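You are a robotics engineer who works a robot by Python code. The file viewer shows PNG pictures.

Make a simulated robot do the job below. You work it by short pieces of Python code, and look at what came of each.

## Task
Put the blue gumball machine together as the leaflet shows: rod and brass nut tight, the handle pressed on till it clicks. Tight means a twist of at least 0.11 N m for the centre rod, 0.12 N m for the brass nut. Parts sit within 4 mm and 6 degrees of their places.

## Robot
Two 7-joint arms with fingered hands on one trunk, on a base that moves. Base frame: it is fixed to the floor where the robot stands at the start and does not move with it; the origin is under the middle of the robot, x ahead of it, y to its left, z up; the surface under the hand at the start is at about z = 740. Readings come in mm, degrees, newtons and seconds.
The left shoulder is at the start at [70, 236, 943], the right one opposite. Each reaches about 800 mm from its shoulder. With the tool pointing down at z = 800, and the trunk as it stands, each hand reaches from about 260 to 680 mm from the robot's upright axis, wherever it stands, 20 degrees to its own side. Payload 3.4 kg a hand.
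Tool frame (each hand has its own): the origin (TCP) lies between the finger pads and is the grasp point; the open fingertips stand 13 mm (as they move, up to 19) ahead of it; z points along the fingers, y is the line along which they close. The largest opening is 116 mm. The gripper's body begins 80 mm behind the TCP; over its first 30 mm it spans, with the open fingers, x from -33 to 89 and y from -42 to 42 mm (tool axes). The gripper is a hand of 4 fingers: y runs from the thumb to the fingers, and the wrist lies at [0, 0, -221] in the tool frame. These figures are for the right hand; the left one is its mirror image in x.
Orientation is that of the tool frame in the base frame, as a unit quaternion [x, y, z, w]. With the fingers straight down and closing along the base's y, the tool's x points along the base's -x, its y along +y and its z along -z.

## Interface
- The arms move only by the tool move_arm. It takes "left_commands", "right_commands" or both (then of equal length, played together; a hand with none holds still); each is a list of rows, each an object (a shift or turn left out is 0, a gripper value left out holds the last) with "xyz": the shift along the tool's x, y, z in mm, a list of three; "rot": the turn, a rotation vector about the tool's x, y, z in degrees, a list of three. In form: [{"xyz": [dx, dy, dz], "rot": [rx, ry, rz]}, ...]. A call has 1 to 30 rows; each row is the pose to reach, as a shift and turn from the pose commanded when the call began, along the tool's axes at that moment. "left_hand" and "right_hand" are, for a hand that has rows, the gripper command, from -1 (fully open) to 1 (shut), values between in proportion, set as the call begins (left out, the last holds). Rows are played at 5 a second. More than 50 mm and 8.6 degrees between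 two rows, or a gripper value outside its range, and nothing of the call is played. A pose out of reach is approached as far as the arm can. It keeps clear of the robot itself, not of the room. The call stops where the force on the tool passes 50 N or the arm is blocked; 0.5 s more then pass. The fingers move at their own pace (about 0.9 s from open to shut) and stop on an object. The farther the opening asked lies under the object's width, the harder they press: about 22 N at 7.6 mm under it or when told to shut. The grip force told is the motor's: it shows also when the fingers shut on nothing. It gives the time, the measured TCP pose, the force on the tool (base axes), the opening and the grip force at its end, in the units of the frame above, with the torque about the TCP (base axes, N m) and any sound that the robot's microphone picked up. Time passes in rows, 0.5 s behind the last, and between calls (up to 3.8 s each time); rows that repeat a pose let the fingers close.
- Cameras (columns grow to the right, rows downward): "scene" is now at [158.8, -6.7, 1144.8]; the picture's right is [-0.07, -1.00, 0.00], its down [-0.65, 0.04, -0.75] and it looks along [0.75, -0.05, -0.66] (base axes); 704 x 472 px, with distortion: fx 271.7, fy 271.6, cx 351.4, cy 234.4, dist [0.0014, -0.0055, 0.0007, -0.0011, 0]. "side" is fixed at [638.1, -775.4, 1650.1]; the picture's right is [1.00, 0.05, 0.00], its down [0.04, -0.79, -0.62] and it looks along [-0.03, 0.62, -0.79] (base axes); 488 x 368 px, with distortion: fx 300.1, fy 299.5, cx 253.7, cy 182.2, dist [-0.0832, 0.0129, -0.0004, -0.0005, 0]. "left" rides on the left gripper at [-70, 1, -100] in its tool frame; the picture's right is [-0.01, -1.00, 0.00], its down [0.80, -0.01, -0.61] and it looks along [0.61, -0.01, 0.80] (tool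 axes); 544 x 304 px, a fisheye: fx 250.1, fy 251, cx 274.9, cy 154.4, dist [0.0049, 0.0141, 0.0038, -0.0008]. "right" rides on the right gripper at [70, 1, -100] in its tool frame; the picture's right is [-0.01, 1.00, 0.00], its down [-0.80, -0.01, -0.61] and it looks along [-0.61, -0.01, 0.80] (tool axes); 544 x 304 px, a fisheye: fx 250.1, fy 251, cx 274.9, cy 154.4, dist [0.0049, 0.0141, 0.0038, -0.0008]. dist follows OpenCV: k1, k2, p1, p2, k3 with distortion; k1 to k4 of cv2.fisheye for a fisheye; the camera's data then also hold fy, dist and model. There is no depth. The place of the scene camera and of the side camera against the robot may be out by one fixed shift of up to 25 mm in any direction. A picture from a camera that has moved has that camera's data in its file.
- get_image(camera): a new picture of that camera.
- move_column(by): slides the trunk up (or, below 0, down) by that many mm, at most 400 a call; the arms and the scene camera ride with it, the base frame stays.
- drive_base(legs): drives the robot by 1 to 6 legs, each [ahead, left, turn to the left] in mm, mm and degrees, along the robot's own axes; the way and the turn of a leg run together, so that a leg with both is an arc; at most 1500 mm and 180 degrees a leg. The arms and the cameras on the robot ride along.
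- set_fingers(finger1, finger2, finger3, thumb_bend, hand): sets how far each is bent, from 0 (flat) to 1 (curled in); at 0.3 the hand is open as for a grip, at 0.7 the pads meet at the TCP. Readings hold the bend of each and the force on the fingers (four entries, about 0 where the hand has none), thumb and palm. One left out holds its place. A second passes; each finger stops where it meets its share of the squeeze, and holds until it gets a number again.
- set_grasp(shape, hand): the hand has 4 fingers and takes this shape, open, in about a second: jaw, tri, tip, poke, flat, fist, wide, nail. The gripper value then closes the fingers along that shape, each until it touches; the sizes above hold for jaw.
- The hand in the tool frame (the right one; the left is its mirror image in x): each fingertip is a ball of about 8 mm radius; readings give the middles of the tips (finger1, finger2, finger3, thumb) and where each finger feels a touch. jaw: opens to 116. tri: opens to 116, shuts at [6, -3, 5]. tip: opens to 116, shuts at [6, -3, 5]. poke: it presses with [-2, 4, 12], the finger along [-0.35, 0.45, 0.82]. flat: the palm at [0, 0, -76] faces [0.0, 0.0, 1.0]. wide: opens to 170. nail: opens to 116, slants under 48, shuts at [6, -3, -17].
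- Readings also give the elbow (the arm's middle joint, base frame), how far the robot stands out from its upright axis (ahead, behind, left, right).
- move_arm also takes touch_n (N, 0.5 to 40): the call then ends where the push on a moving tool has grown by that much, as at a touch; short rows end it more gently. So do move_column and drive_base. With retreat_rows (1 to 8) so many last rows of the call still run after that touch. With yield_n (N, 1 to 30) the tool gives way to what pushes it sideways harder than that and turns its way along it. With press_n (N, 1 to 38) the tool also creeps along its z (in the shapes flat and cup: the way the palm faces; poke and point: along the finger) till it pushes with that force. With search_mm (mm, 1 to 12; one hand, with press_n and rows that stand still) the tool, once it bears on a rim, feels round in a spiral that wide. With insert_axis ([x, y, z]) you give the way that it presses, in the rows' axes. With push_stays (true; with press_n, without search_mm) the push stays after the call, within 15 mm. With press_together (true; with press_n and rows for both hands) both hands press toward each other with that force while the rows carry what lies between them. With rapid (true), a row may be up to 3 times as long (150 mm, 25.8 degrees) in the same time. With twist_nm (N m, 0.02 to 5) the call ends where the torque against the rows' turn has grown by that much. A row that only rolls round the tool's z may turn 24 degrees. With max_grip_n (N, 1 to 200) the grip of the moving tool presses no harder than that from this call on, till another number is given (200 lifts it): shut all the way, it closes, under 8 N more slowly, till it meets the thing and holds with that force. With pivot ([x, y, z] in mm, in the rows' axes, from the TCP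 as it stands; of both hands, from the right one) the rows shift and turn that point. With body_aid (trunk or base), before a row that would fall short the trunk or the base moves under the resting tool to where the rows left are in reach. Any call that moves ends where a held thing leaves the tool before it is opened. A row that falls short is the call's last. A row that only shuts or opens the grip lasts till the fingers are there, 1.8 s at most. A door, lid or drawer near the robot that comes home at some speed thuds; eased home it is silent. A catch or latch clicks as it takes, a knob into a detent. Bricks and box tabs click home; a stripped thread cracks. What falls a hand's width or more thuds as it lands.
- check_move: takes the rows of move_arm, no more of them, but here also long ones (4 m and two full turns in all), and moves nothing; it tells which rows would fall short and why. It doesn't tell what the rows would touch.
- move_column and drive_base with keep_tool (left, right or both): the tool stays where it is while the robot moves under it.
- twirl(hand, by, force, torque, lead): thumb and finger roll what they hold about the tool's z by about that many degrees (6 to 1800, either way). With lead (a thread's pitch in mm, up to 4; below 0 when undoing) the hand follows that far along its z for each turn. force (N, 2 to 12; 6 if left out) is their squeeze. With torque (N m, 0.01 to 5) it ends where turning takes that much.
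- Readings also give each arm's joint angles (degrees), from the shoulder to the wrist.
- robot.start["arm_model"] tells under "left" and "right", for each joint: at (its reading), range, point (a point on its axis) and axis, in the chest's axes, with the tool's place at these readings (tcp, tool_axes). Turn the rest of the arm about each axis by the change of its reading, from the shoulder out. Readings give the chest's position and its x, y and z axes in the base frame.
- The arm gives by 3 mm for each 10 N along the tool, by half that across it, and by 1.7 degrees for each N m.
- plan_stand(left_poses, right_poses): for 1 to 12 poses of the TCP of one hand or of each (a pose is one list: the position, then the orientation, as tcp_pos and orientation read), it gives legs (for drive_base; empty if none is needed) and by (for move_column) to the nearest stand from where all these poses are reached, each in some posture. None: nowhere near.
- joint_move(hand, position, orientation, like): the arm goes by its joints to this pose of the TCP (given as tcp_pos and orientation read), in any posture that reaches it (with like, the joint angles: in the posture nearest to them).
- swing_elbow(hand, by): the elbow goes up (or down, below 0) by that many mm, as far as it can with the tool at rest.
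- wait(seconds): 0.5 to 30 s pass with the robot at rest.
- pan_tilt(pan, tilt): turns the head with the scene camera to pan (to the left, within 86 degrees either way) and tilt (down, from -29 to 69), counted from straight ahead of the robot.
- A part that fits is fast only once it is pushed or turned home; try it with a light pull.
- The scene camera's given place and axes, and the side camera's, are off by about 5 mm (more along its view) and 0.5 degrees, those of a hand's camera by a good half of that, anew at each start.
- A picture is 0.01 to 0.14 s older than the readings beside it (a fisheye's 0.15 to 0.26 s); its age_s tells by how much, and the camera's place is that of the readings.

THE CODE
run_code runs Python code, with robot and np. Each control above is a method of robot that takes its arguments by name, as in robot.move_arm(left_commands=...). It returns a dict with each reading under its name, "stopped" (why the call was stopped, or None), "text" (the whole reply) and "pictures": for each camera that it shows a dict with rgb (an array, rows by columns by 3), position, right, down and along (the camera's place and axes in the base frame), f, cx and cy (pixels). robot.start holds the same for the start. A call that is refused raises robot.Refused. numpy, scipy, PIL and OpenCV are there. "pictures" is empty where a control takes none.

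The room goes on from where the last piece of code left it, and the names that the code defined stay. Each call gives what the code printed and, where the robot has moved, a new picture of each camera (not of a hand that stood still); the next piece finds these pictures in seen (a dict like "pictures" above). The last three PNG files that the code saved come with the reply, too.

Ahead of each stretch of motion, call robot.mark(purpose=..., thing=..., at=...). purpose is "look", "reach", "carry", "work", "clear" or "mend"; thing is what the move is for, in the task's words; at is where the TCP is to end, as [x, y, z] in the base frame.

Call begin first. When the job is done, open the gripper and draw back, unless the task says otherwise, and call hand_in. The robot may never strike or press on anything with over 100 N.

Request:
begin()

```text
The code runs in /workdir/runs/start0.
t: 0.0
left_tcp_pos: [443.2, 260.0, 1049.1]
left_orientation: [0.0, 1.0, -0.002, 0.0]
left_ft_force: [0.6, -0.9, 0.4]
left_torque: [0.01, -0.01, 0.0]
left_finger_gap: 116.0
left_finger_force: 0.1
left_shape: jaw
left_bend: [0.3, 0.3, 0.3, 0.3]
left_finger forces: [0.0, 0.0, 0.0, 0.1, 0.1, 0.0]
left_fingertips: [[-18.9, 65.6, 4.5], [18.1, 65.9, 4.6], [19.1, -65.8, 5.1], [-18.2, -66.9, 4.7]]
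left_joint angles: [146.5, 39.4, -113.8, 74.2, 127.3, -115.2, 124.1]
left_elbow: [204.4, 391.7, 1128.7]
right_tcp_pos: [478.8, -142.0, 1061.7]
right_orientation: [0.0, 1.0, 0.001, 0.001]
right_ft_force: [0.0, 0.3, -0.1]
right_torque: [0.01, -0.04, 0.0]
right_finger_gap: 115.9
right_finger_force: 0.2
right_shape: jaw
right_bend: [0.3, 0.3, 0.3, 0.3]
right_finger forces: [0.0, 0.0, 0.0, 0.1, 0.1, 0.0]
right_fingertips: [[19.2, 65.5, 4.5], [-19.7, 65.4, 5.2], [-19.2, -66.5, 5.0], [18.4, -65.4, 5.6]]
right_joint angles: [138.4, 17.8, -107.1, 55.1, -51.0, 115.1, 129.1]
right_elbow: [255.0, -296.4, 1139.5]
trunk travel left (down, up): [-450.0, 490.0]
robot x, y, heading: [1.3, -2.2, -0.3]
stands out: [538.0, 263.0, 464.0, 367.0]
chest position: [3.7, 0.9, 943.0]
chest axes: [[1.0, 0.0, -0.0027], [0.0, 1.0, -0.0005], [0.0027, 0.0005, 1.0]]
head pan, tilt: [-3.9, 40.8]
at 0 s; pictures: scene, right, left, side
```

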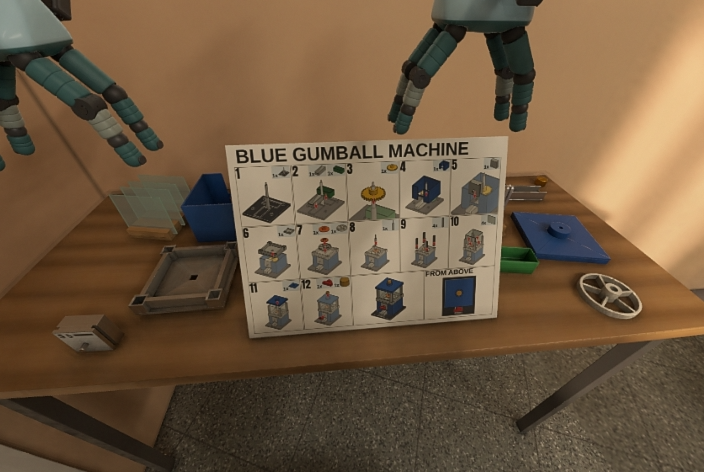

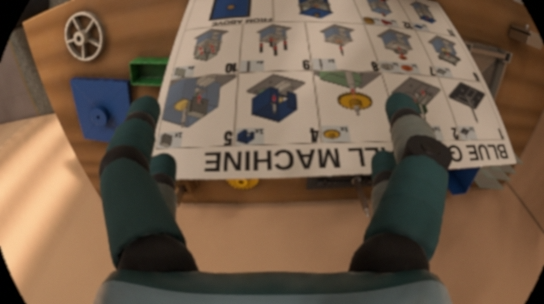

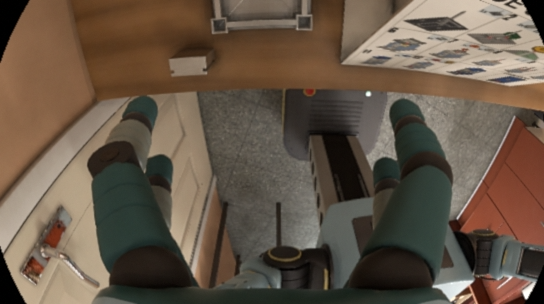

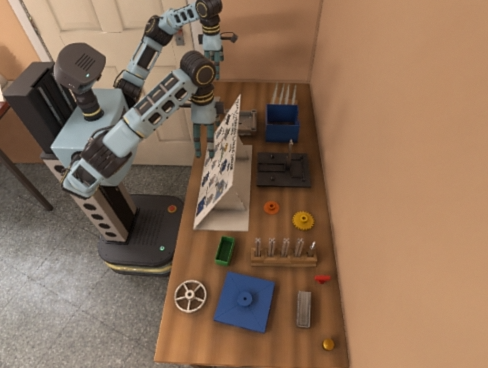

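```python
import numpy as np, cv2, os, json
from PIL import Image
print(robot.start.keys())
for k,v in robot.start['pictures'].items():
    print(k, {a:(b if a!='rgb' else b.shape) for a,b in v.items()})
print(robot.start['arm_model'])
def crop(img, box, s, name):
    x0,y0,x1,y1=box
    im=Image.fromarray(np.asarray(img).astype(np.uint8)).crop(box).resize((int((x1-x0)*s),int((y1-y0)*s)),Image.LANCZOS)
    im.save(name)
P=robot.start['pictures']
crop(P['scene']['rgb'],(215,125,525,345),5,'a.png')
crop(P['side']['rgb'],(150,70,360,368),4,'b.png')
crop(P['right']['rgb'],(0,0,544,304),3,'c.png')
print(os.getcwd(), os.listdir('.'))
```

```text
dict_keys(['stopped', 'text', 't', 'left_tcp_pos', 'left_orientation', 'left_ft_force', 'left_torque', 'left_finger_gap', 'left_finger_force', 'left_shape', 'left_bend', 'left_finger forces', 'left_fingertips', 'left_joint angles', 'left_elbow', 'right_tcp_pos', 'right_orientation', 'right_ft_force', 'right_torque', 'right_finger_gap', 'right_finger_force', 'right_shape', 'right_bend', 'right_finger forces', 'right_fingertips', 'right_joint angles', 'right_elbow', 'trunk travel left (down, up)', 'robot x, y, heading', 'stands out', 'chest position', 'chest axes', 'head pan, tilt', 'pictures', 'arm_model'])
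scene {'position': array([ 158.8,   -6.7, 1144.8]), 'right': array([-6.820e-02, -9.977e-01,  7.000e-04]), 'down': array([-0.6545,  0.0443, -0.7548]), 'along': array([ 0.753 , -0.0519, -0.656 ]), 'f': 271.7, 'cx': 351.4, 'cy': 234.4, 'fy': 271.6, 'dist': array([ 0.0014, -0.0055,  0.0007, -0.0011,  0.    ]), 'model': 'radial', 'age_s': 0.033, 'rgb': (472, 704, 3)}
right {'position': array([ 409.5, -141.5, 1161.6]), 'right': array([8.4e-03, 1.0e+00, 1.0e-04]), 'down': array([ 0.7948, -0.0068,  0.6068]), 'along': array([ 0.6068, -0.005 , -0.7949]), 'f': 250.1, 'cx': 274.9, 'cy': 154.4, 'fy': 251.0, 'dist': array([ 0.0049,  0.0141,  0.0038, -0.0008]), 'model': 'fisheye', 'age_s': 0.244, 'rgb': (304, 544, 3)}
left {'position': array([ 511.5,  260.1, 1149.1]), 'right': array([ 0.0093, -1.    ,  0.0017]), 'down': array([-0.7935, -0.0063,  0.6086]), 'along': array([-0.6086, -0.007 , -0.7935]), 'f': 250.1, 'cx': 274.9, 'cy': 154.4, 'fy': 251.0, 'dist': array([ 0.0049,  0.0141,  0.0038, -0.0008]), 'model': 'fisheye', 'age_s': 0.179, 'rgb': (304, 544, 3)}
side {'position': array([ 638.1, -775.4, 1650.1]), 'right': array([0.9987, 0.0508, 0.    ]), 'down': array([ 0.04  , -0.7861, -0.6168]), 'along': array([-0.0313,  0.616 , -0.7872]), 'f': 300.1, 'cx': 253.7, 'cy': 182.2, 'fy': 299.5, 'dist': array([-0.0832,  0.0129, -0.0004, -0.0005,  0.    ]), 'model': 'radial', 'age_s': 0.046, 'rgb': (368, 488, 3)}
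{'left': {'at': [146.5, 39.41, -113.82, 74.18, 127.34, -115.22, 124.11], 'range': [[-66.0, 170.0], [-23.0, 147.0], [-147.0, 147.0], [2.0, 144.0], [-164.0, 164.0], [-115.0, 115.0], [-172.0, 172.0]], 'point': [[67.5, 168.7, 0.4], [67.5, 235.6, 0.4], [102.3, 287.7, 53.4], [202.4, 388.9, 184.5], [281.6, 362.7, 242.0], [435.9, 258.0, 330.5], [436.1, 258.0, 275.5]], 'axis': [[0.0, -1.0, -0.0005], [-0.8354, -0.0003, 0.5496], [-0.4247, -0.6345, -0.6458], [0.6234, 0.3123, -0.7168], [-0.7475, 0.5072, -0.429], [-0.5606, -0.8281, -0.0022], [-0.0039, 0.0, 1.0]], 'slides': [False, False, False, False, False, False, False], 'tcp': [436.7, 258.0, 109.1], 'tool_axes': [[-1.0, -0.0002, -0.0039], [-0.0002, 1.0, 0.0], [0.0039, 0.0, -1.0]]}, 'right': {'at': [138.35, 17.81, -107.12, 55.06, -51.01, 115.14, 129.09], 'range': [[-66.0, 170.0], [-23.0, 147.0], [-147.0, 147.0], [2.0, 144.0], [-164.0, 164.0], [-115.0, 115.0], [-172.0, 172.0]], 'point': [[67.5, -169.6, 0.2], [67.5, -236.5, 0.2], [119.2, -261.7, 58.7], [251.9, -294.2, 195.9], [328.0, -260.9, 253.8], [472.6, -143.2, 342.2], [472.8, -143.2, 287.2]], 'axis': [[0.0, -1.0, -0.0005], [0.749, 0.0003, -0.6625], [0.6308, -0.3062, 0.713], [-0.6562, 0.2799, 0.7008], [0.7008, 0.5705, 0.4283], [-0.6305, 0.7762, -0.0025], [0.0045, 0.0005, -1.0]], 'slides': [False, False, False, False, False, False, False], 'tcp': [473.6, -143.1, 120.8], 'tool_axes': [[-1.0, 0.0001, -0.0045], [0.0001, 1.0, 0.0005], [0.0045, 0.0005, -1.0]]}}
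/workdir/runs/start0 ['now.json', '.link', '.new', 'a.png', '.mark', 'c.png', '.shown', 'printed.txt', 'pics', 'b.png']
at 0 s; pictures: a.png, b.png, c.png
```

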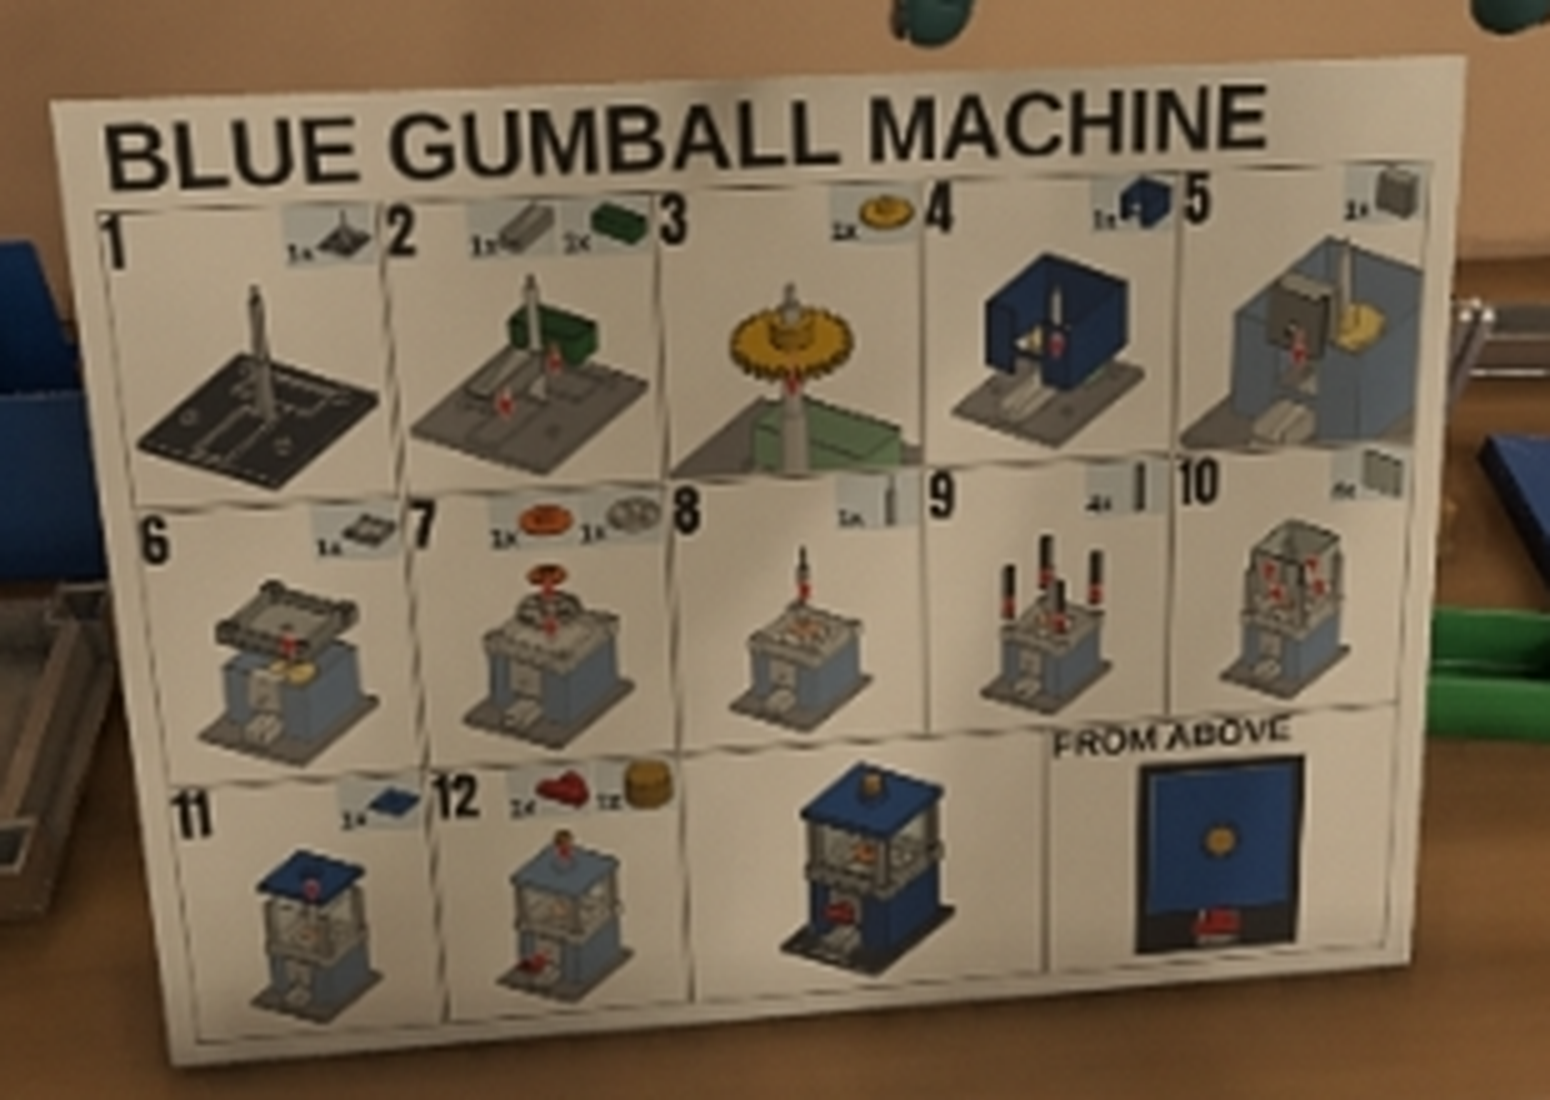

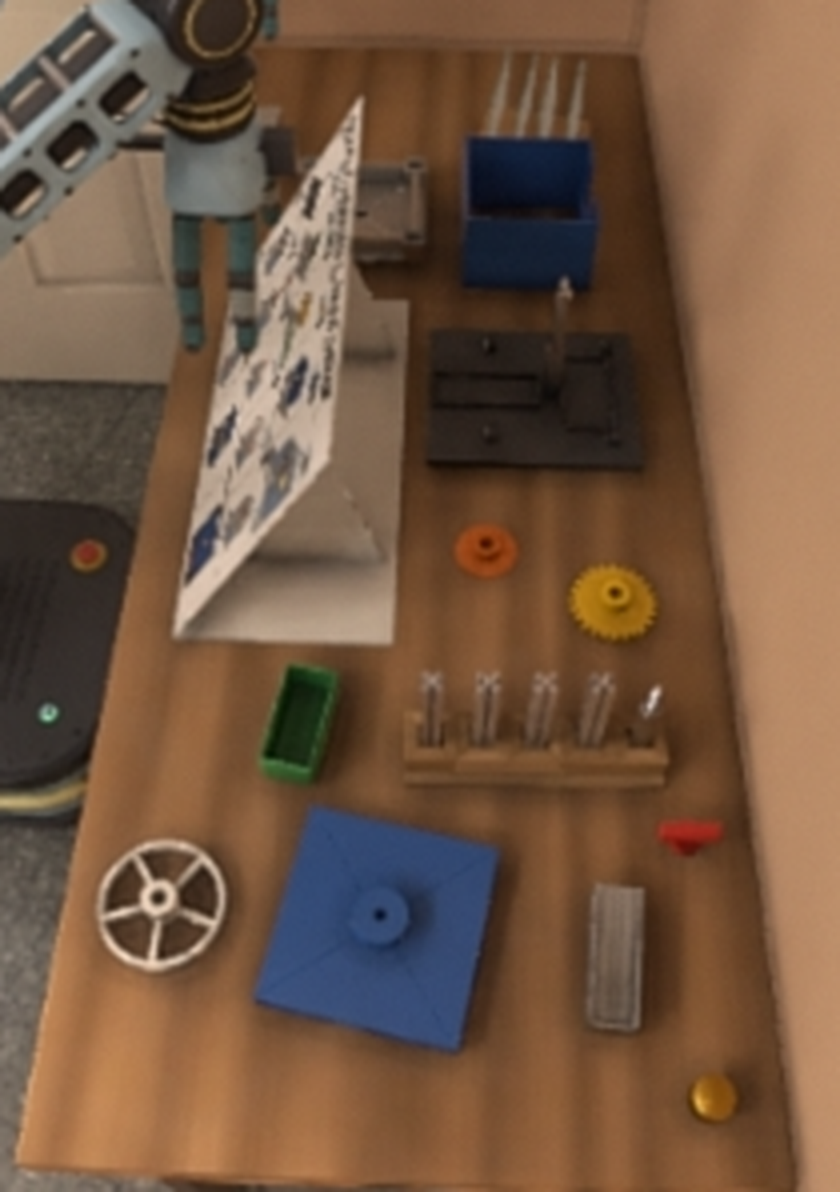

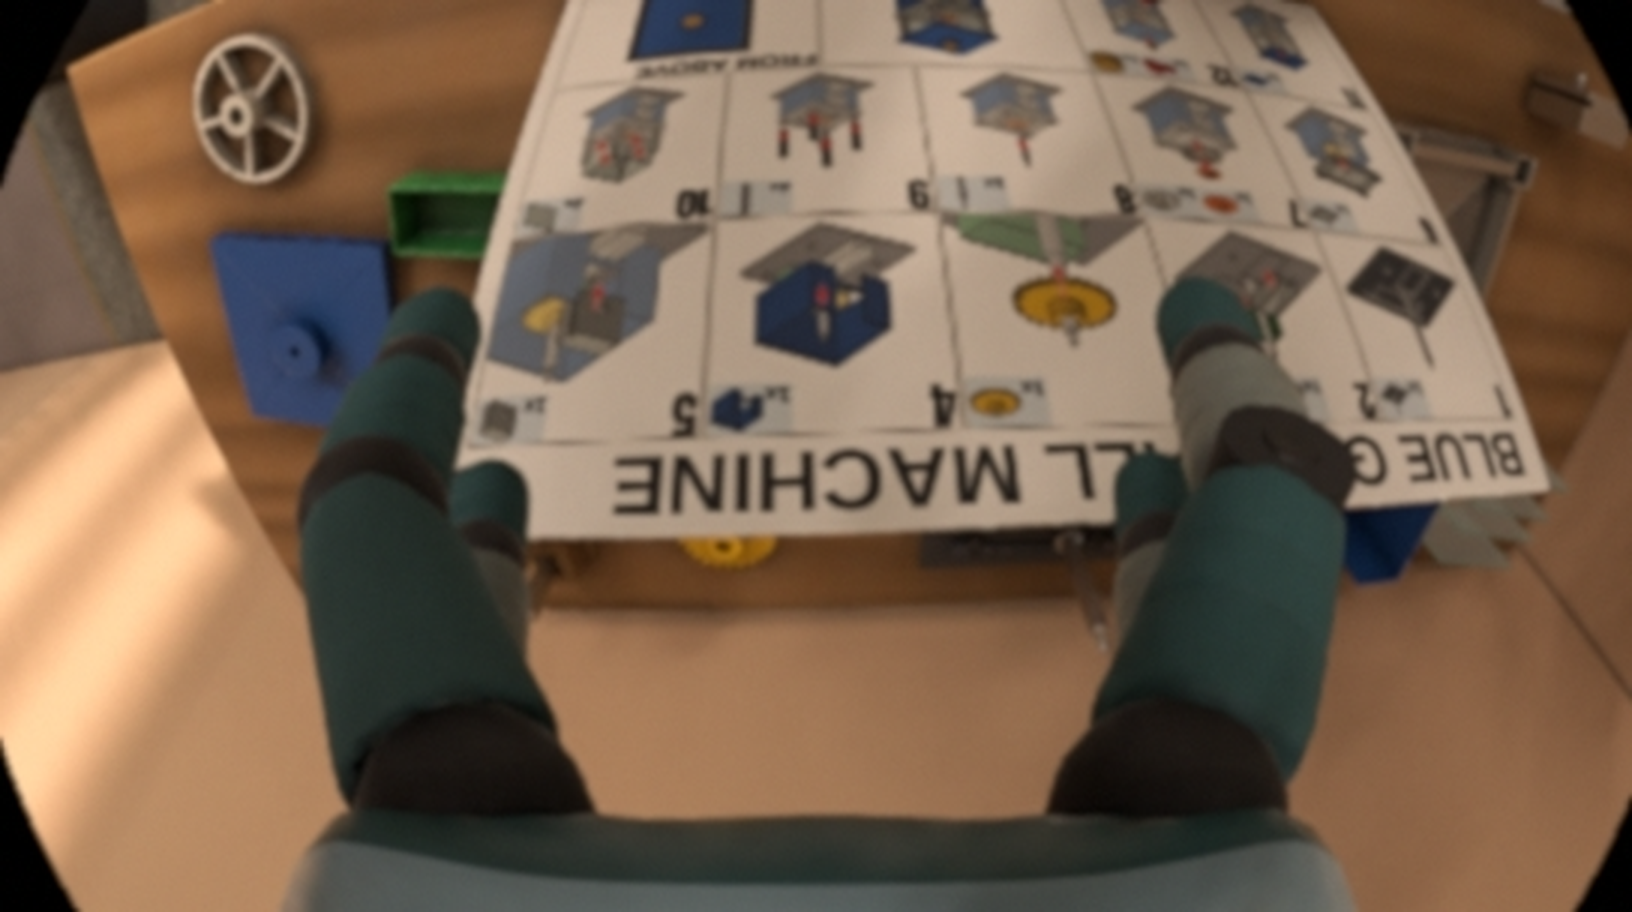

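```python
open('util.py','w').write('''
import numpy as np, cv2
from PIL import Image, ImageDraw
from scipy.spatial.transform import Rotation as Rot
def K(c): return np.array([[c['f'],0,c['cx']],[0,c.get('fy',c['f']),c['cy']],[0,0,1.]])
def Rc(c):
    R=np.array([c['right'],c['down'],c['along']],float)
    U,S,Vt=np.linalg.svd(R); return U@Vt
def proj(c,P):
    P=np.atleast_2d(np.asarray(P,float))
    q=(P-np.asarray(c['position']))@Rc(c).T
    d=np.asarray(c['dist'],float)
    if c['model']=='fisheye':
        r=np.hypot(q[:,0],q[:,1]); th=np.arctan2(r,q[:,2])
        td=th*(1+d[0]*th**2+d[1]*th**4+d[2]*th**6+d[3]*th**8)
        s=td/np.maximum(r,1e-9); x=q[:,0]*s; y=q[:,1]*s
    else:
        z=np.maximum(q[:,2],1e-3)
        a=q[:,0]/z;b=q[:,1]/z;r2=a*a+b*b
        k=1+d[0]*r2+d[1]*r2**2+d[4]*r2**3
        x=a*k+2*d[2]*a*b+d[3]*(r2+2*a*a); y=b*k+d[2]*(r2+2*b*b)+2*d[3]*a*b
    return np.stack([c['f']*x+c['cx'],c.get('fy',c['f'])*y+c['cy']],1)
def ray(c,uv):
    uv=np.atleast_2d(np.asarray(uv,float)); d=np.asarray(c['dist'],float)
    if c['model']=='fisheye':
        x=(uv[:,0]-c['cx'])/c['f'];y=(uv[:,1]-c['cy'])/c['fy'];td=np.hypot(x,y);th=td.copy()
        for i in range(20):
            f=th*(1+d[0]*th**2+d[1]*th**4+d[2]*th**6+d[3]*th**8)-td
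            th=th-f/(1+3*d[0]*th**2+5*d[1]*th**4+7*d[2]*th**6+9*d[3]*th**8)
        s=np.sin(th)/np.maximum(td,1e-9); q=np.stack([x*s,y*s,np.cos(th)],1)
    else:
        p=cv2.undistortPoints(uv.reshape(-1,1,2),K(c),d).reshape(-1,2)
        q=np.c_[p,np.ones(len(p))]; q/=np.linalg.norm(q,axis=1)[:,None]
    return q@Rc(c)
def onz(c,uv,z):
    r=ray(c,uv);p=np.asarray(c['position'],float)
    return p+r*((z-p[2])/r[:,2])[:,None]
def onplane(c,uv,p0,n):
    r=ray(c,uv);p=np.asarray(c['position'],float);n=np.asarray(n,float)
    return p+r*(((np.asarray(p0)-p)@n)/(r@n))[:,None]
def tri(obs):
    A=np.zeros((3,3));b=np.zeros(3)
    for c,uv in obs:
        r=ray(c,uv)[0];M=np.eye(3)-np.outer(r,r);A+=M;b+=M@np.asarray(c['position'])
    X=np.linalg.solve(A,b)
    return X,[np.round(proj(c,X)[0]-np.asarray(uv),1) for c,uv in obs]
def enh(img,g=1.0):
    a=np.asarray(img,float)/255.
    return (np.clip(a,0,1)**g*255).astype(np.uint8)
def crop(c,box,s,name,g=1.0,pts=None,lines=None,tick=10,gain=1.0):
    img=c['rgb'] if isinstance(c,dict) else c
    x0,y0,x1,y1=box
    W=int((x1-x0)*s);H=int((y1-y0)*s)
    M=np.array([[1/s,0,x0],[0,1/s,y0]],float)
    o=cv2.warpAffine(np.asarray(img,np.float32),M,(W,H),flags=cv2.INTER_CUBIC|cv2.WARP_INVERSE_MAP)
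    im=Image.fromarray(enh(o*gain,g));D=ImageDraw.Draw(im)
    if tick:
        for u in range(int(np.ceil(x0/tick))*tick,int(x1),tick):
            D.line([((u-x0)*s,0),((u-x0)*s,8)],fill=(255,255,0));D.text(((u-x0)*s+2,8),str(u),fill=(255,255,0))
        for v in range(int(np.ceil(y0/tick))*tick,int(y1),tick):
            D.line([(0,(v-y0)*s),(8,(v-y0)*s)],fill=(255,255,0));D.text((10,(v-y0)*s-4),str(v),fill=(255,255,0))
    if pts is not None:
        for u,v in proj(c,pts):
            x=(u-x0)*s;y=(v-y0)*s;D.ellipse([x-2,y-2,x+2,y+2],fill=(0,255,0))
    if lines is not None:
        for L in lines:
            L=np.asarray(L,float)
            LL=np.concatenate([np.linspace(L[i],L[i+1],8) for i in range(len(L)-1)])
            q=(proj(c,LL)-[x0,y0])*s
            D.line([tuple(p) for p in q],fill=(0,255,0),width=1)
    if name: im.save(name)
    return im
def rect(c,o,ex,ey,w,h,s,name=None,g=1.0,gain=1.0):
    u,v=np.meshgrid(np.arange(int(w*s))/s,np.arange(int(h*s))/s)
    Pn=np.asarray(o)+u.reshape(-1,1)*np.asarray(ex)+v.reshape(-1,1)*np.asarray(ey)
    q=proj(c,Pn).reshape(u.shape+(2,)).astype(np.float32)
    o_=cv2.remap(np.asarray(c['rgb'],np.float32),q[...,0],q[...,1],cv2.INTER_CUBIC)
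    im=Image.fromarray(enh(o_*gain,g))
    if name: im.save(name)
    return im
def top(c,xr,yr,z,s,name=None,g=1.0,tick=20,gain=1.0,lines=None,grid=False):
    # picture up = +x, picture left = +y
    im=rect(c,[xr[1],yr[1],z],[0,-1,0],[-1,0,0],yr[1]-yr[0],xr[1]-xr[0],s,None,g,gain)
    D=ImageDraw.Draw(im)
    for y in range(int(np.ceil(yr[0]/tick))*tick,int(yr[1])+1,tick):
        u=(yr[1]-y)*s;D.line([(u,0),(u,8)],fill=(255,255,0));D.text((u+2,8),str(y),fill=(255,255,0))
        if grid:
            for x in range(int(np.ceil(xr[0]/tick))*tick,int(xr[1])+1,tick):
                v=(xr[1]-x)*s;D.ellipse([u-1,v-1,u+1,v+1],fill=(0,255,255))
    for x in range(int(np.ceil(xr[0]/tick))*tick,int(xr[1])+1,tick):
        v=(xr[1]-x)*s;D.line([(0,v),(8,v)],fill=(255,255,0));D.text((10,v-4),str(x),fill=(255,255,0))
    if lines is not None:
        for L in lines:
            D.line([((yr[1]-p[1])*s,(xr[1]-p[0])*s) for p in L],fill=(0,255,0))
    if name: im.save(name)
    return im
def hcat(ims,name):
    W=sum(i.width for i in ims);H=max(i.height for i in ims);o=Image.new('RGB',(W,H));x=0
    for i in ims:o.paste(i,(x,0));x+=i.width
    if name:o.save(name)
    return o
def vcat(ims,name):
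    W=max(i.width for i in ims);H=sum(i.height for i in ims);o=Image.new('RGB',(W,H));y=0
    for i in ims:o.paste(i,(0,y));y+=i.height
    if name:o.save(name)
    return o
''')
exec(open('util.py').read())
np.set_printoptions(precision=1,suppress=True,linewidth=160)
r=robot.get_image(camera='scene'); print(r.keys(), r['text'])
a=r['pictures']['scene']['rgb'].astype(float); print(np.abs(a-P['scene']['rgb']).mean())
def shot(cam,n=6):
    cs=[robot.get_image(camera=cam)['pictures'][cam] for i in range(n)]
    c=dict(cs[-1]); c['rgb']=np.mean([x['rgb'].astype(np.float32) for x in cs],0); return c
S0={k:shot(k,8) for k in ['scene','side','left','right']}
top(S0['side'],(300,950),(-700,550),740,1.3,'a.png',tick=50,g=0.8)
top(S0['scene'],(300,950),(-700,550),740,1.3,'b.png',tick=50,g=0.7)
sc=S0['scene'];sd=S0['side']
for n,a,b in [('TL',(225.3,145),(240.3,94)),('TR',(508,136.5),(232.5,184.5)),('BR',(497,317.5),(193.5,229))]:
    print(n,tri([(sc,a),(sd,b)]))
print(onz(sc,[(249.5,338),(497,317.5)],740))
```

```text
dict_keys(['stopped', 'text', 'taken', 'pictures']) taken
0.8004472024268104
TL (array([542. , 146.1, 990.2]), [array([-1.1, -1.1]), array([-0.1,  0.5])])
TR (array([ 551.8, -270.8,  988.1]), [array([-1.2, -1. ]), array([-0.6,  0.6])])
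BR (array([ 401.4, -274.5,  730.1]), [array([-0.7, -0.6]), array([-0.4,  0.2])])
[[ 385.9  138.4  740. ]
 [ 394.4 -268.8  740. ]]
at 0 s; pictures: a.png, b.png
```

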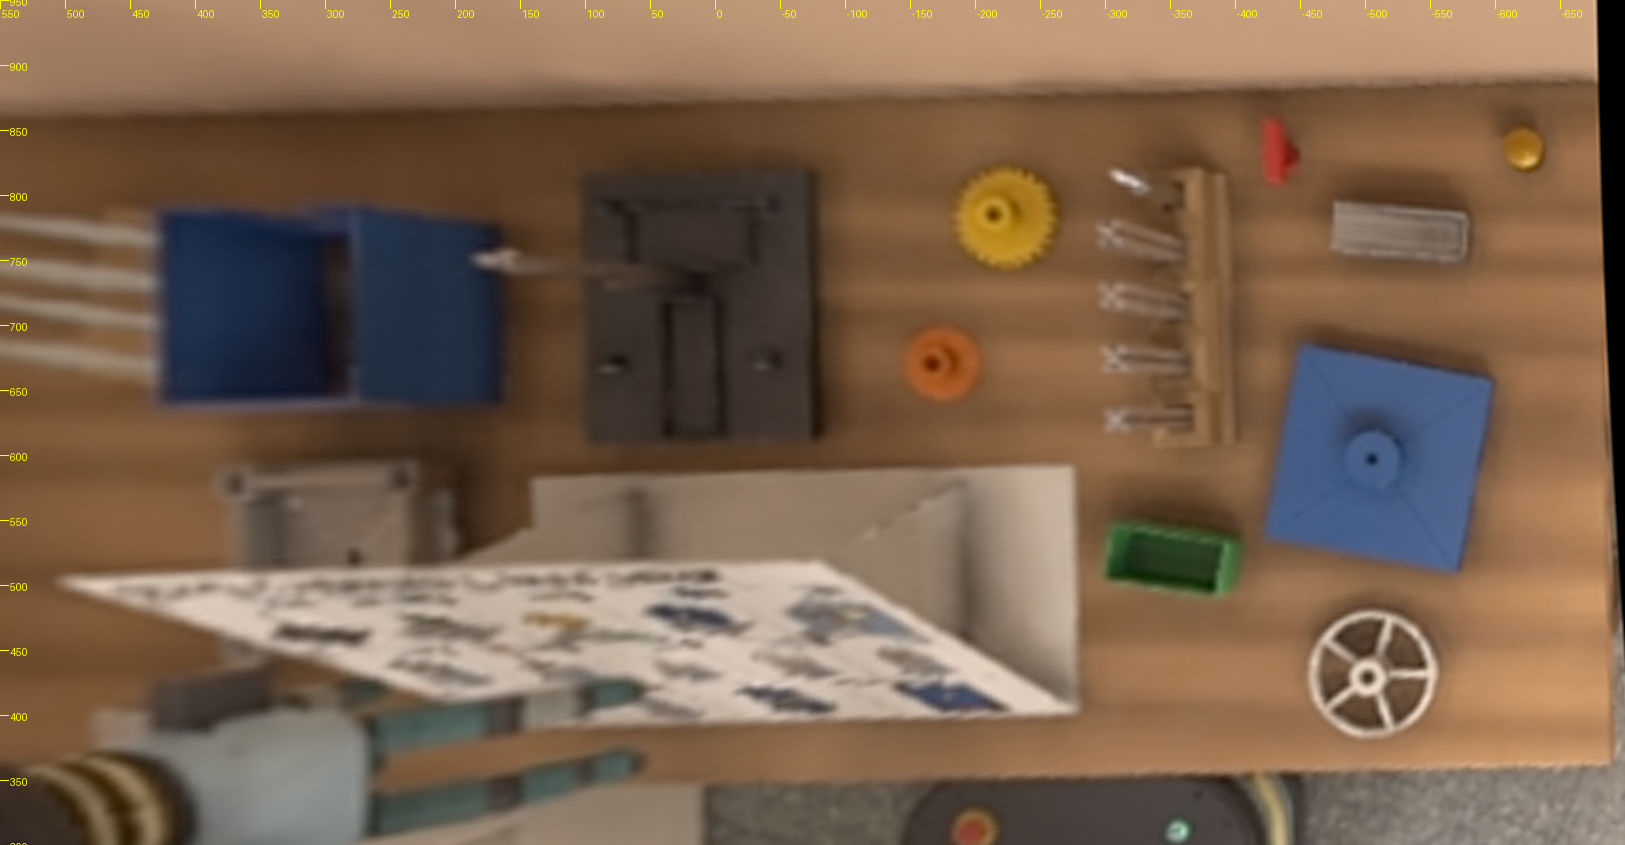

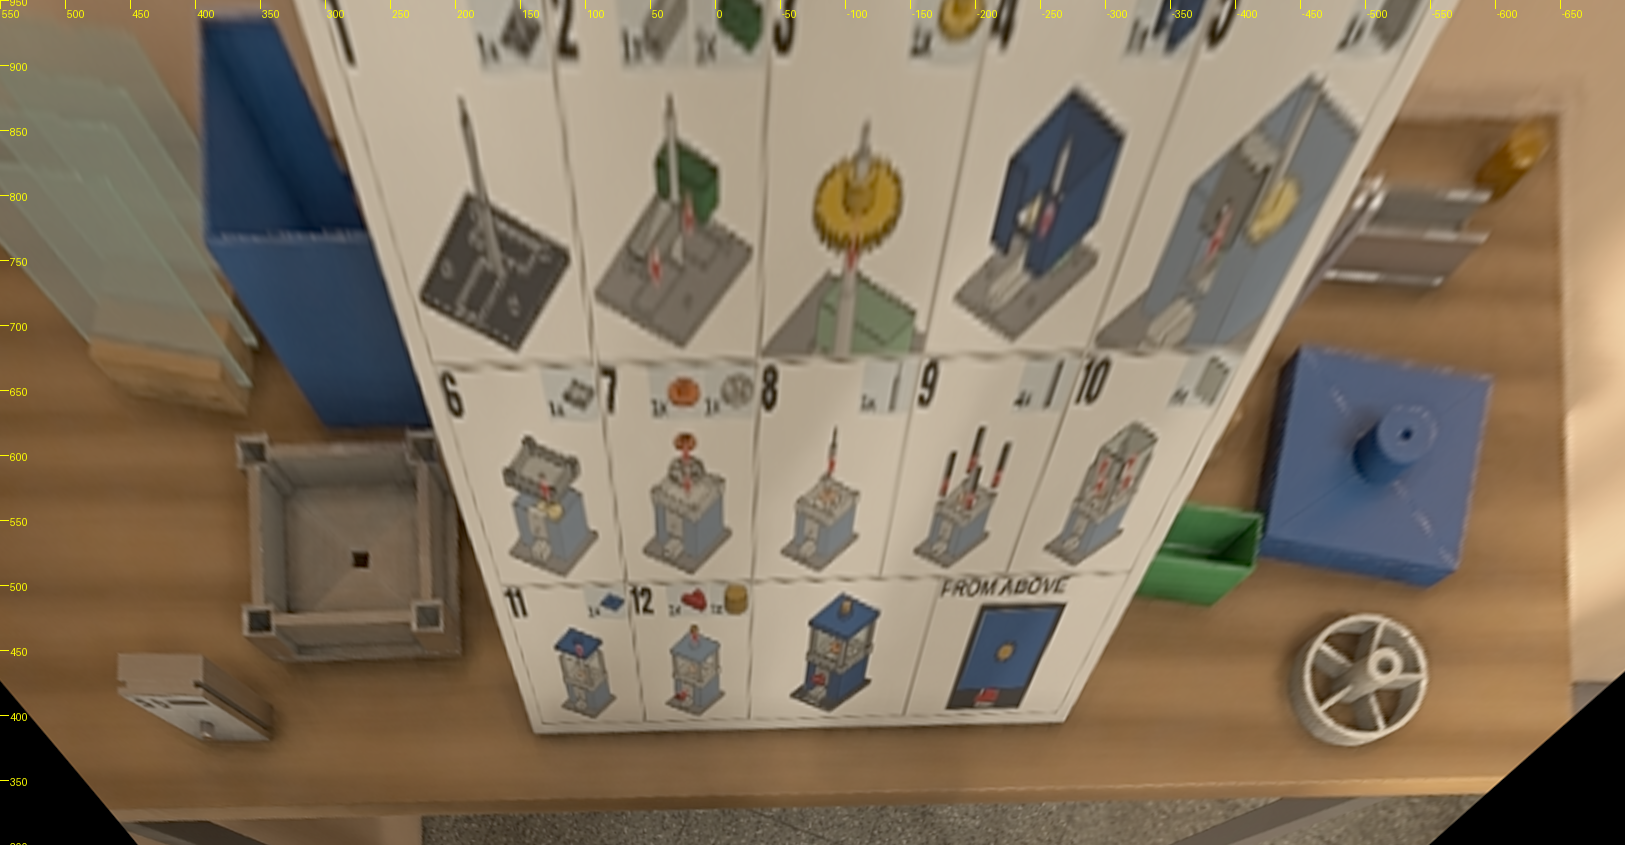

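```python
def warp4(c,quad,W,H):
    src=np.float32([[0,0],[W,0],[W,H],[0,H]]);M=cv2.getPerspectiveTransform(src,np.float32(quad))
    return cv2.warpPerspective(c['rgb'].astype(np.float32),M,(W,H),flags=cv2.INTER_LANCZOS4|cv2.WARP_INVERSE_MAP)
from scipy.signal import fftconvolve
def deconv(img,sig=0.8,it=15):
    im=np.asarray(img,np.float32)+1; est=im.copy()
    for i in range(it):
        b=cv2.GaussianBlur(est,(0,0),sig); est*=cv2.GaussianBlur(im/np.maximum(b,1e-3),(0,0),sig)
    return est-1
def sharp(c,sig=0.8,it=15):
    d=dict(c); d['rgb']=deconv(c['rgb'],sig,it); return d
L=warp4(sharp(sc,0.6,6),[(225.3,145),(508,136.5),(497,317.5),(249.5,338)],3000,2140)
L=np.clip(L*np.array([1.3,1.42,1.7]),0,255).astype(np.uint8)
Image.fromarray(L[220:1450,50:1850]).save('a.png')
Image.fromarray(L[220:1450,1750:2950]).save('b.png')
Image.fromarray(L[1420:2100,50:2950]).resize((2030,476),Image.LANCZOS).save('c.png')
```

```text
at 0 s; pictures: a.png, b.png
```

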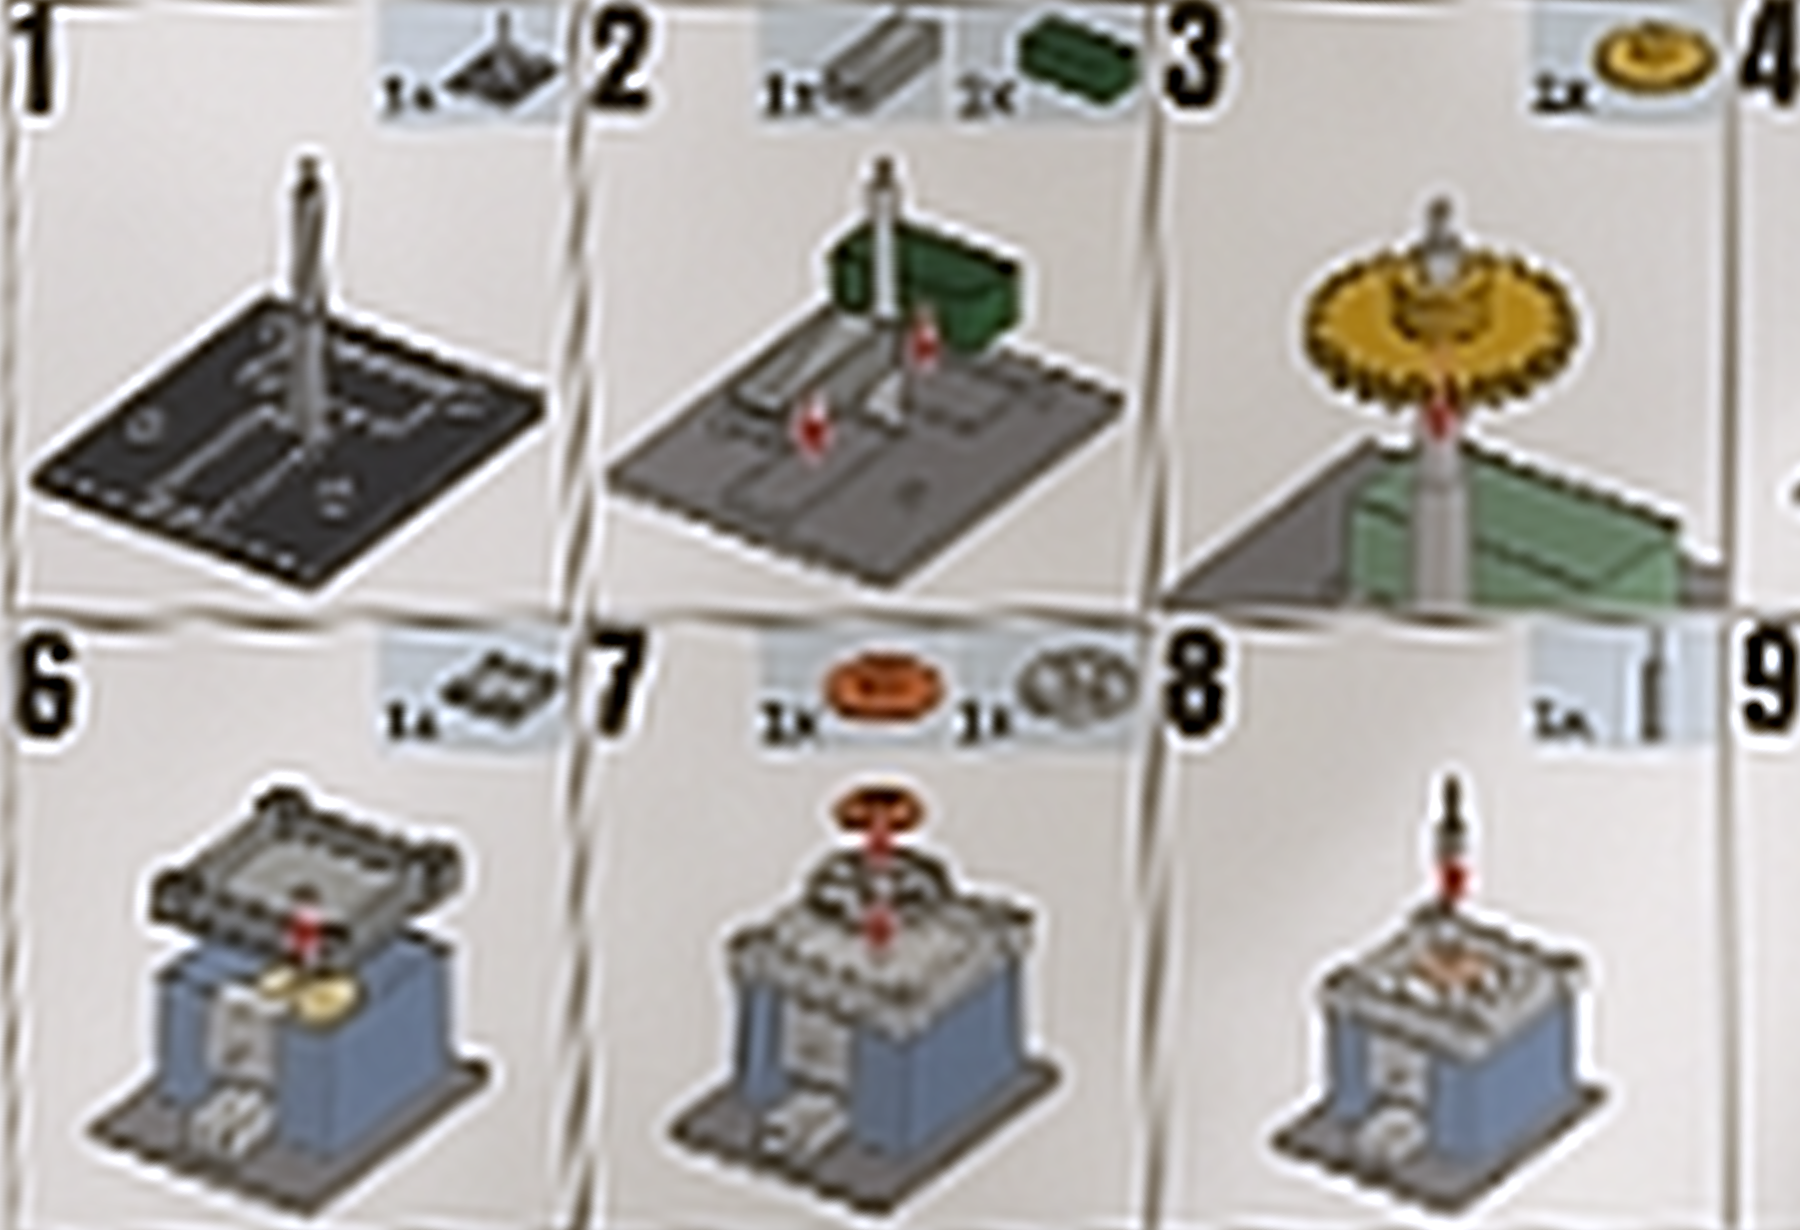

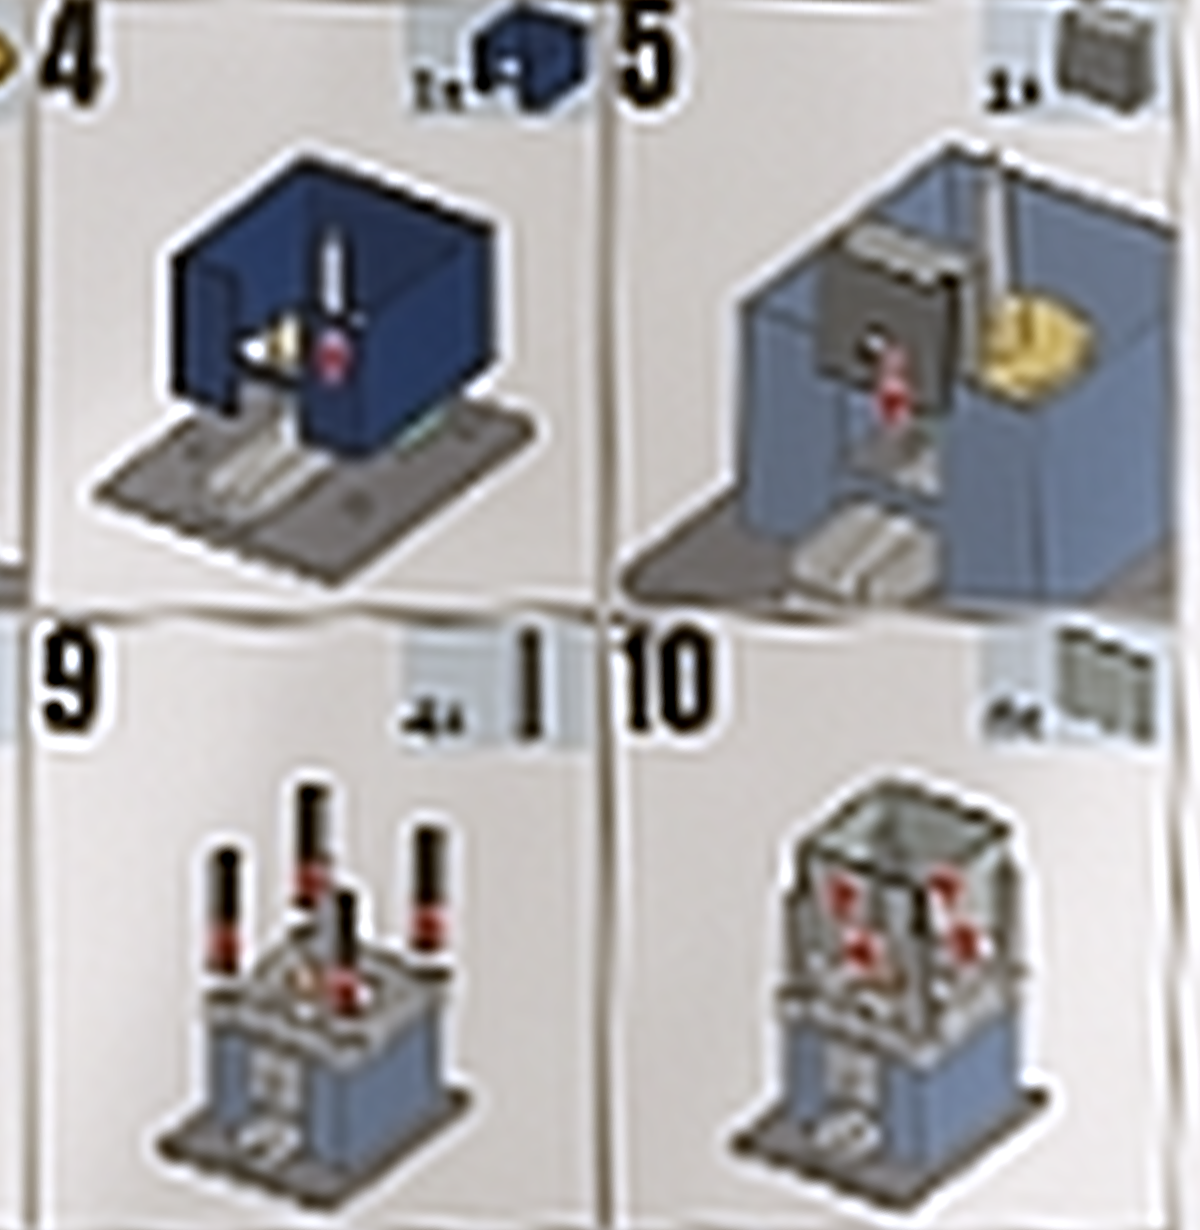

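View /workdir/runs/start0/c.png

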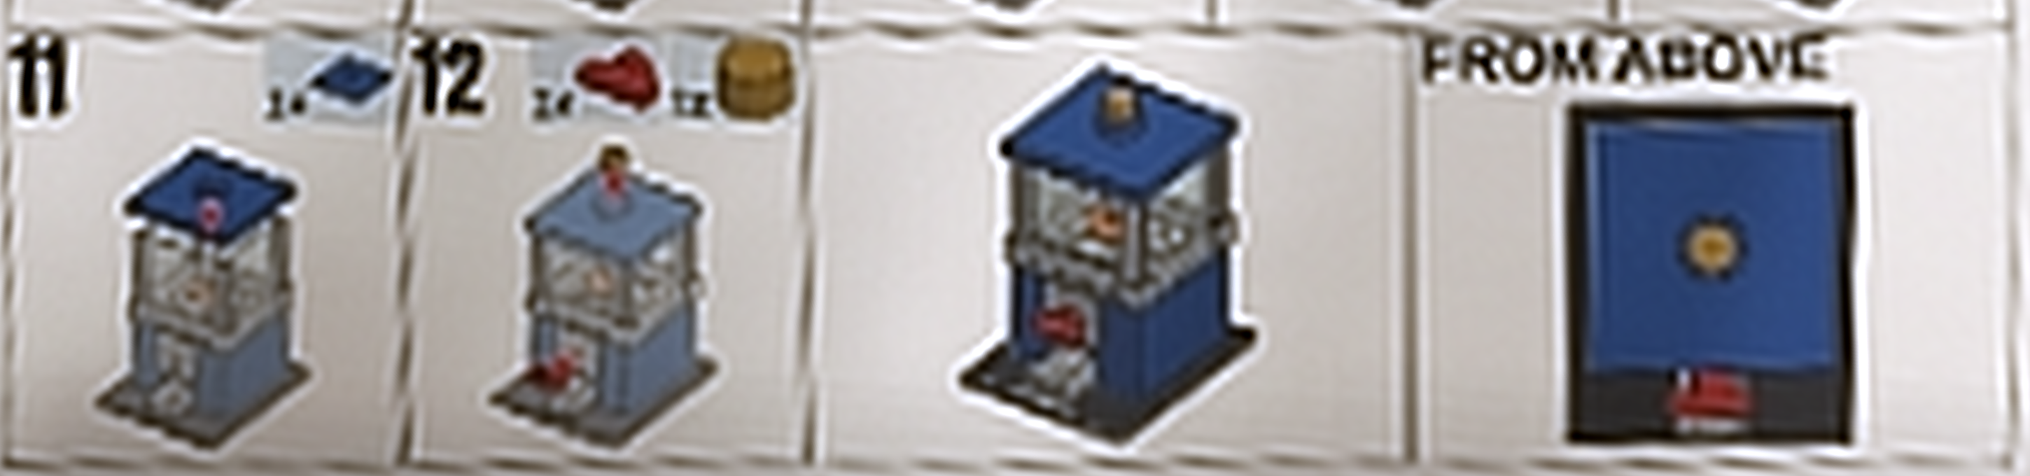

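```python
crop(sharp(sc,0.6,4),(40,160,260,360),6,'a1.png',g=0.7)
crop(sharp(sc,0.6,4),(490,165,660,330),7,'b1.png',g=0.7)
crop(sharp(sd,0.8,10),(205,190,345,360),8,'c1.png',g=0.8)
```

```text
at 0 s; pictures: a1.png, b1.png, c1.png
```

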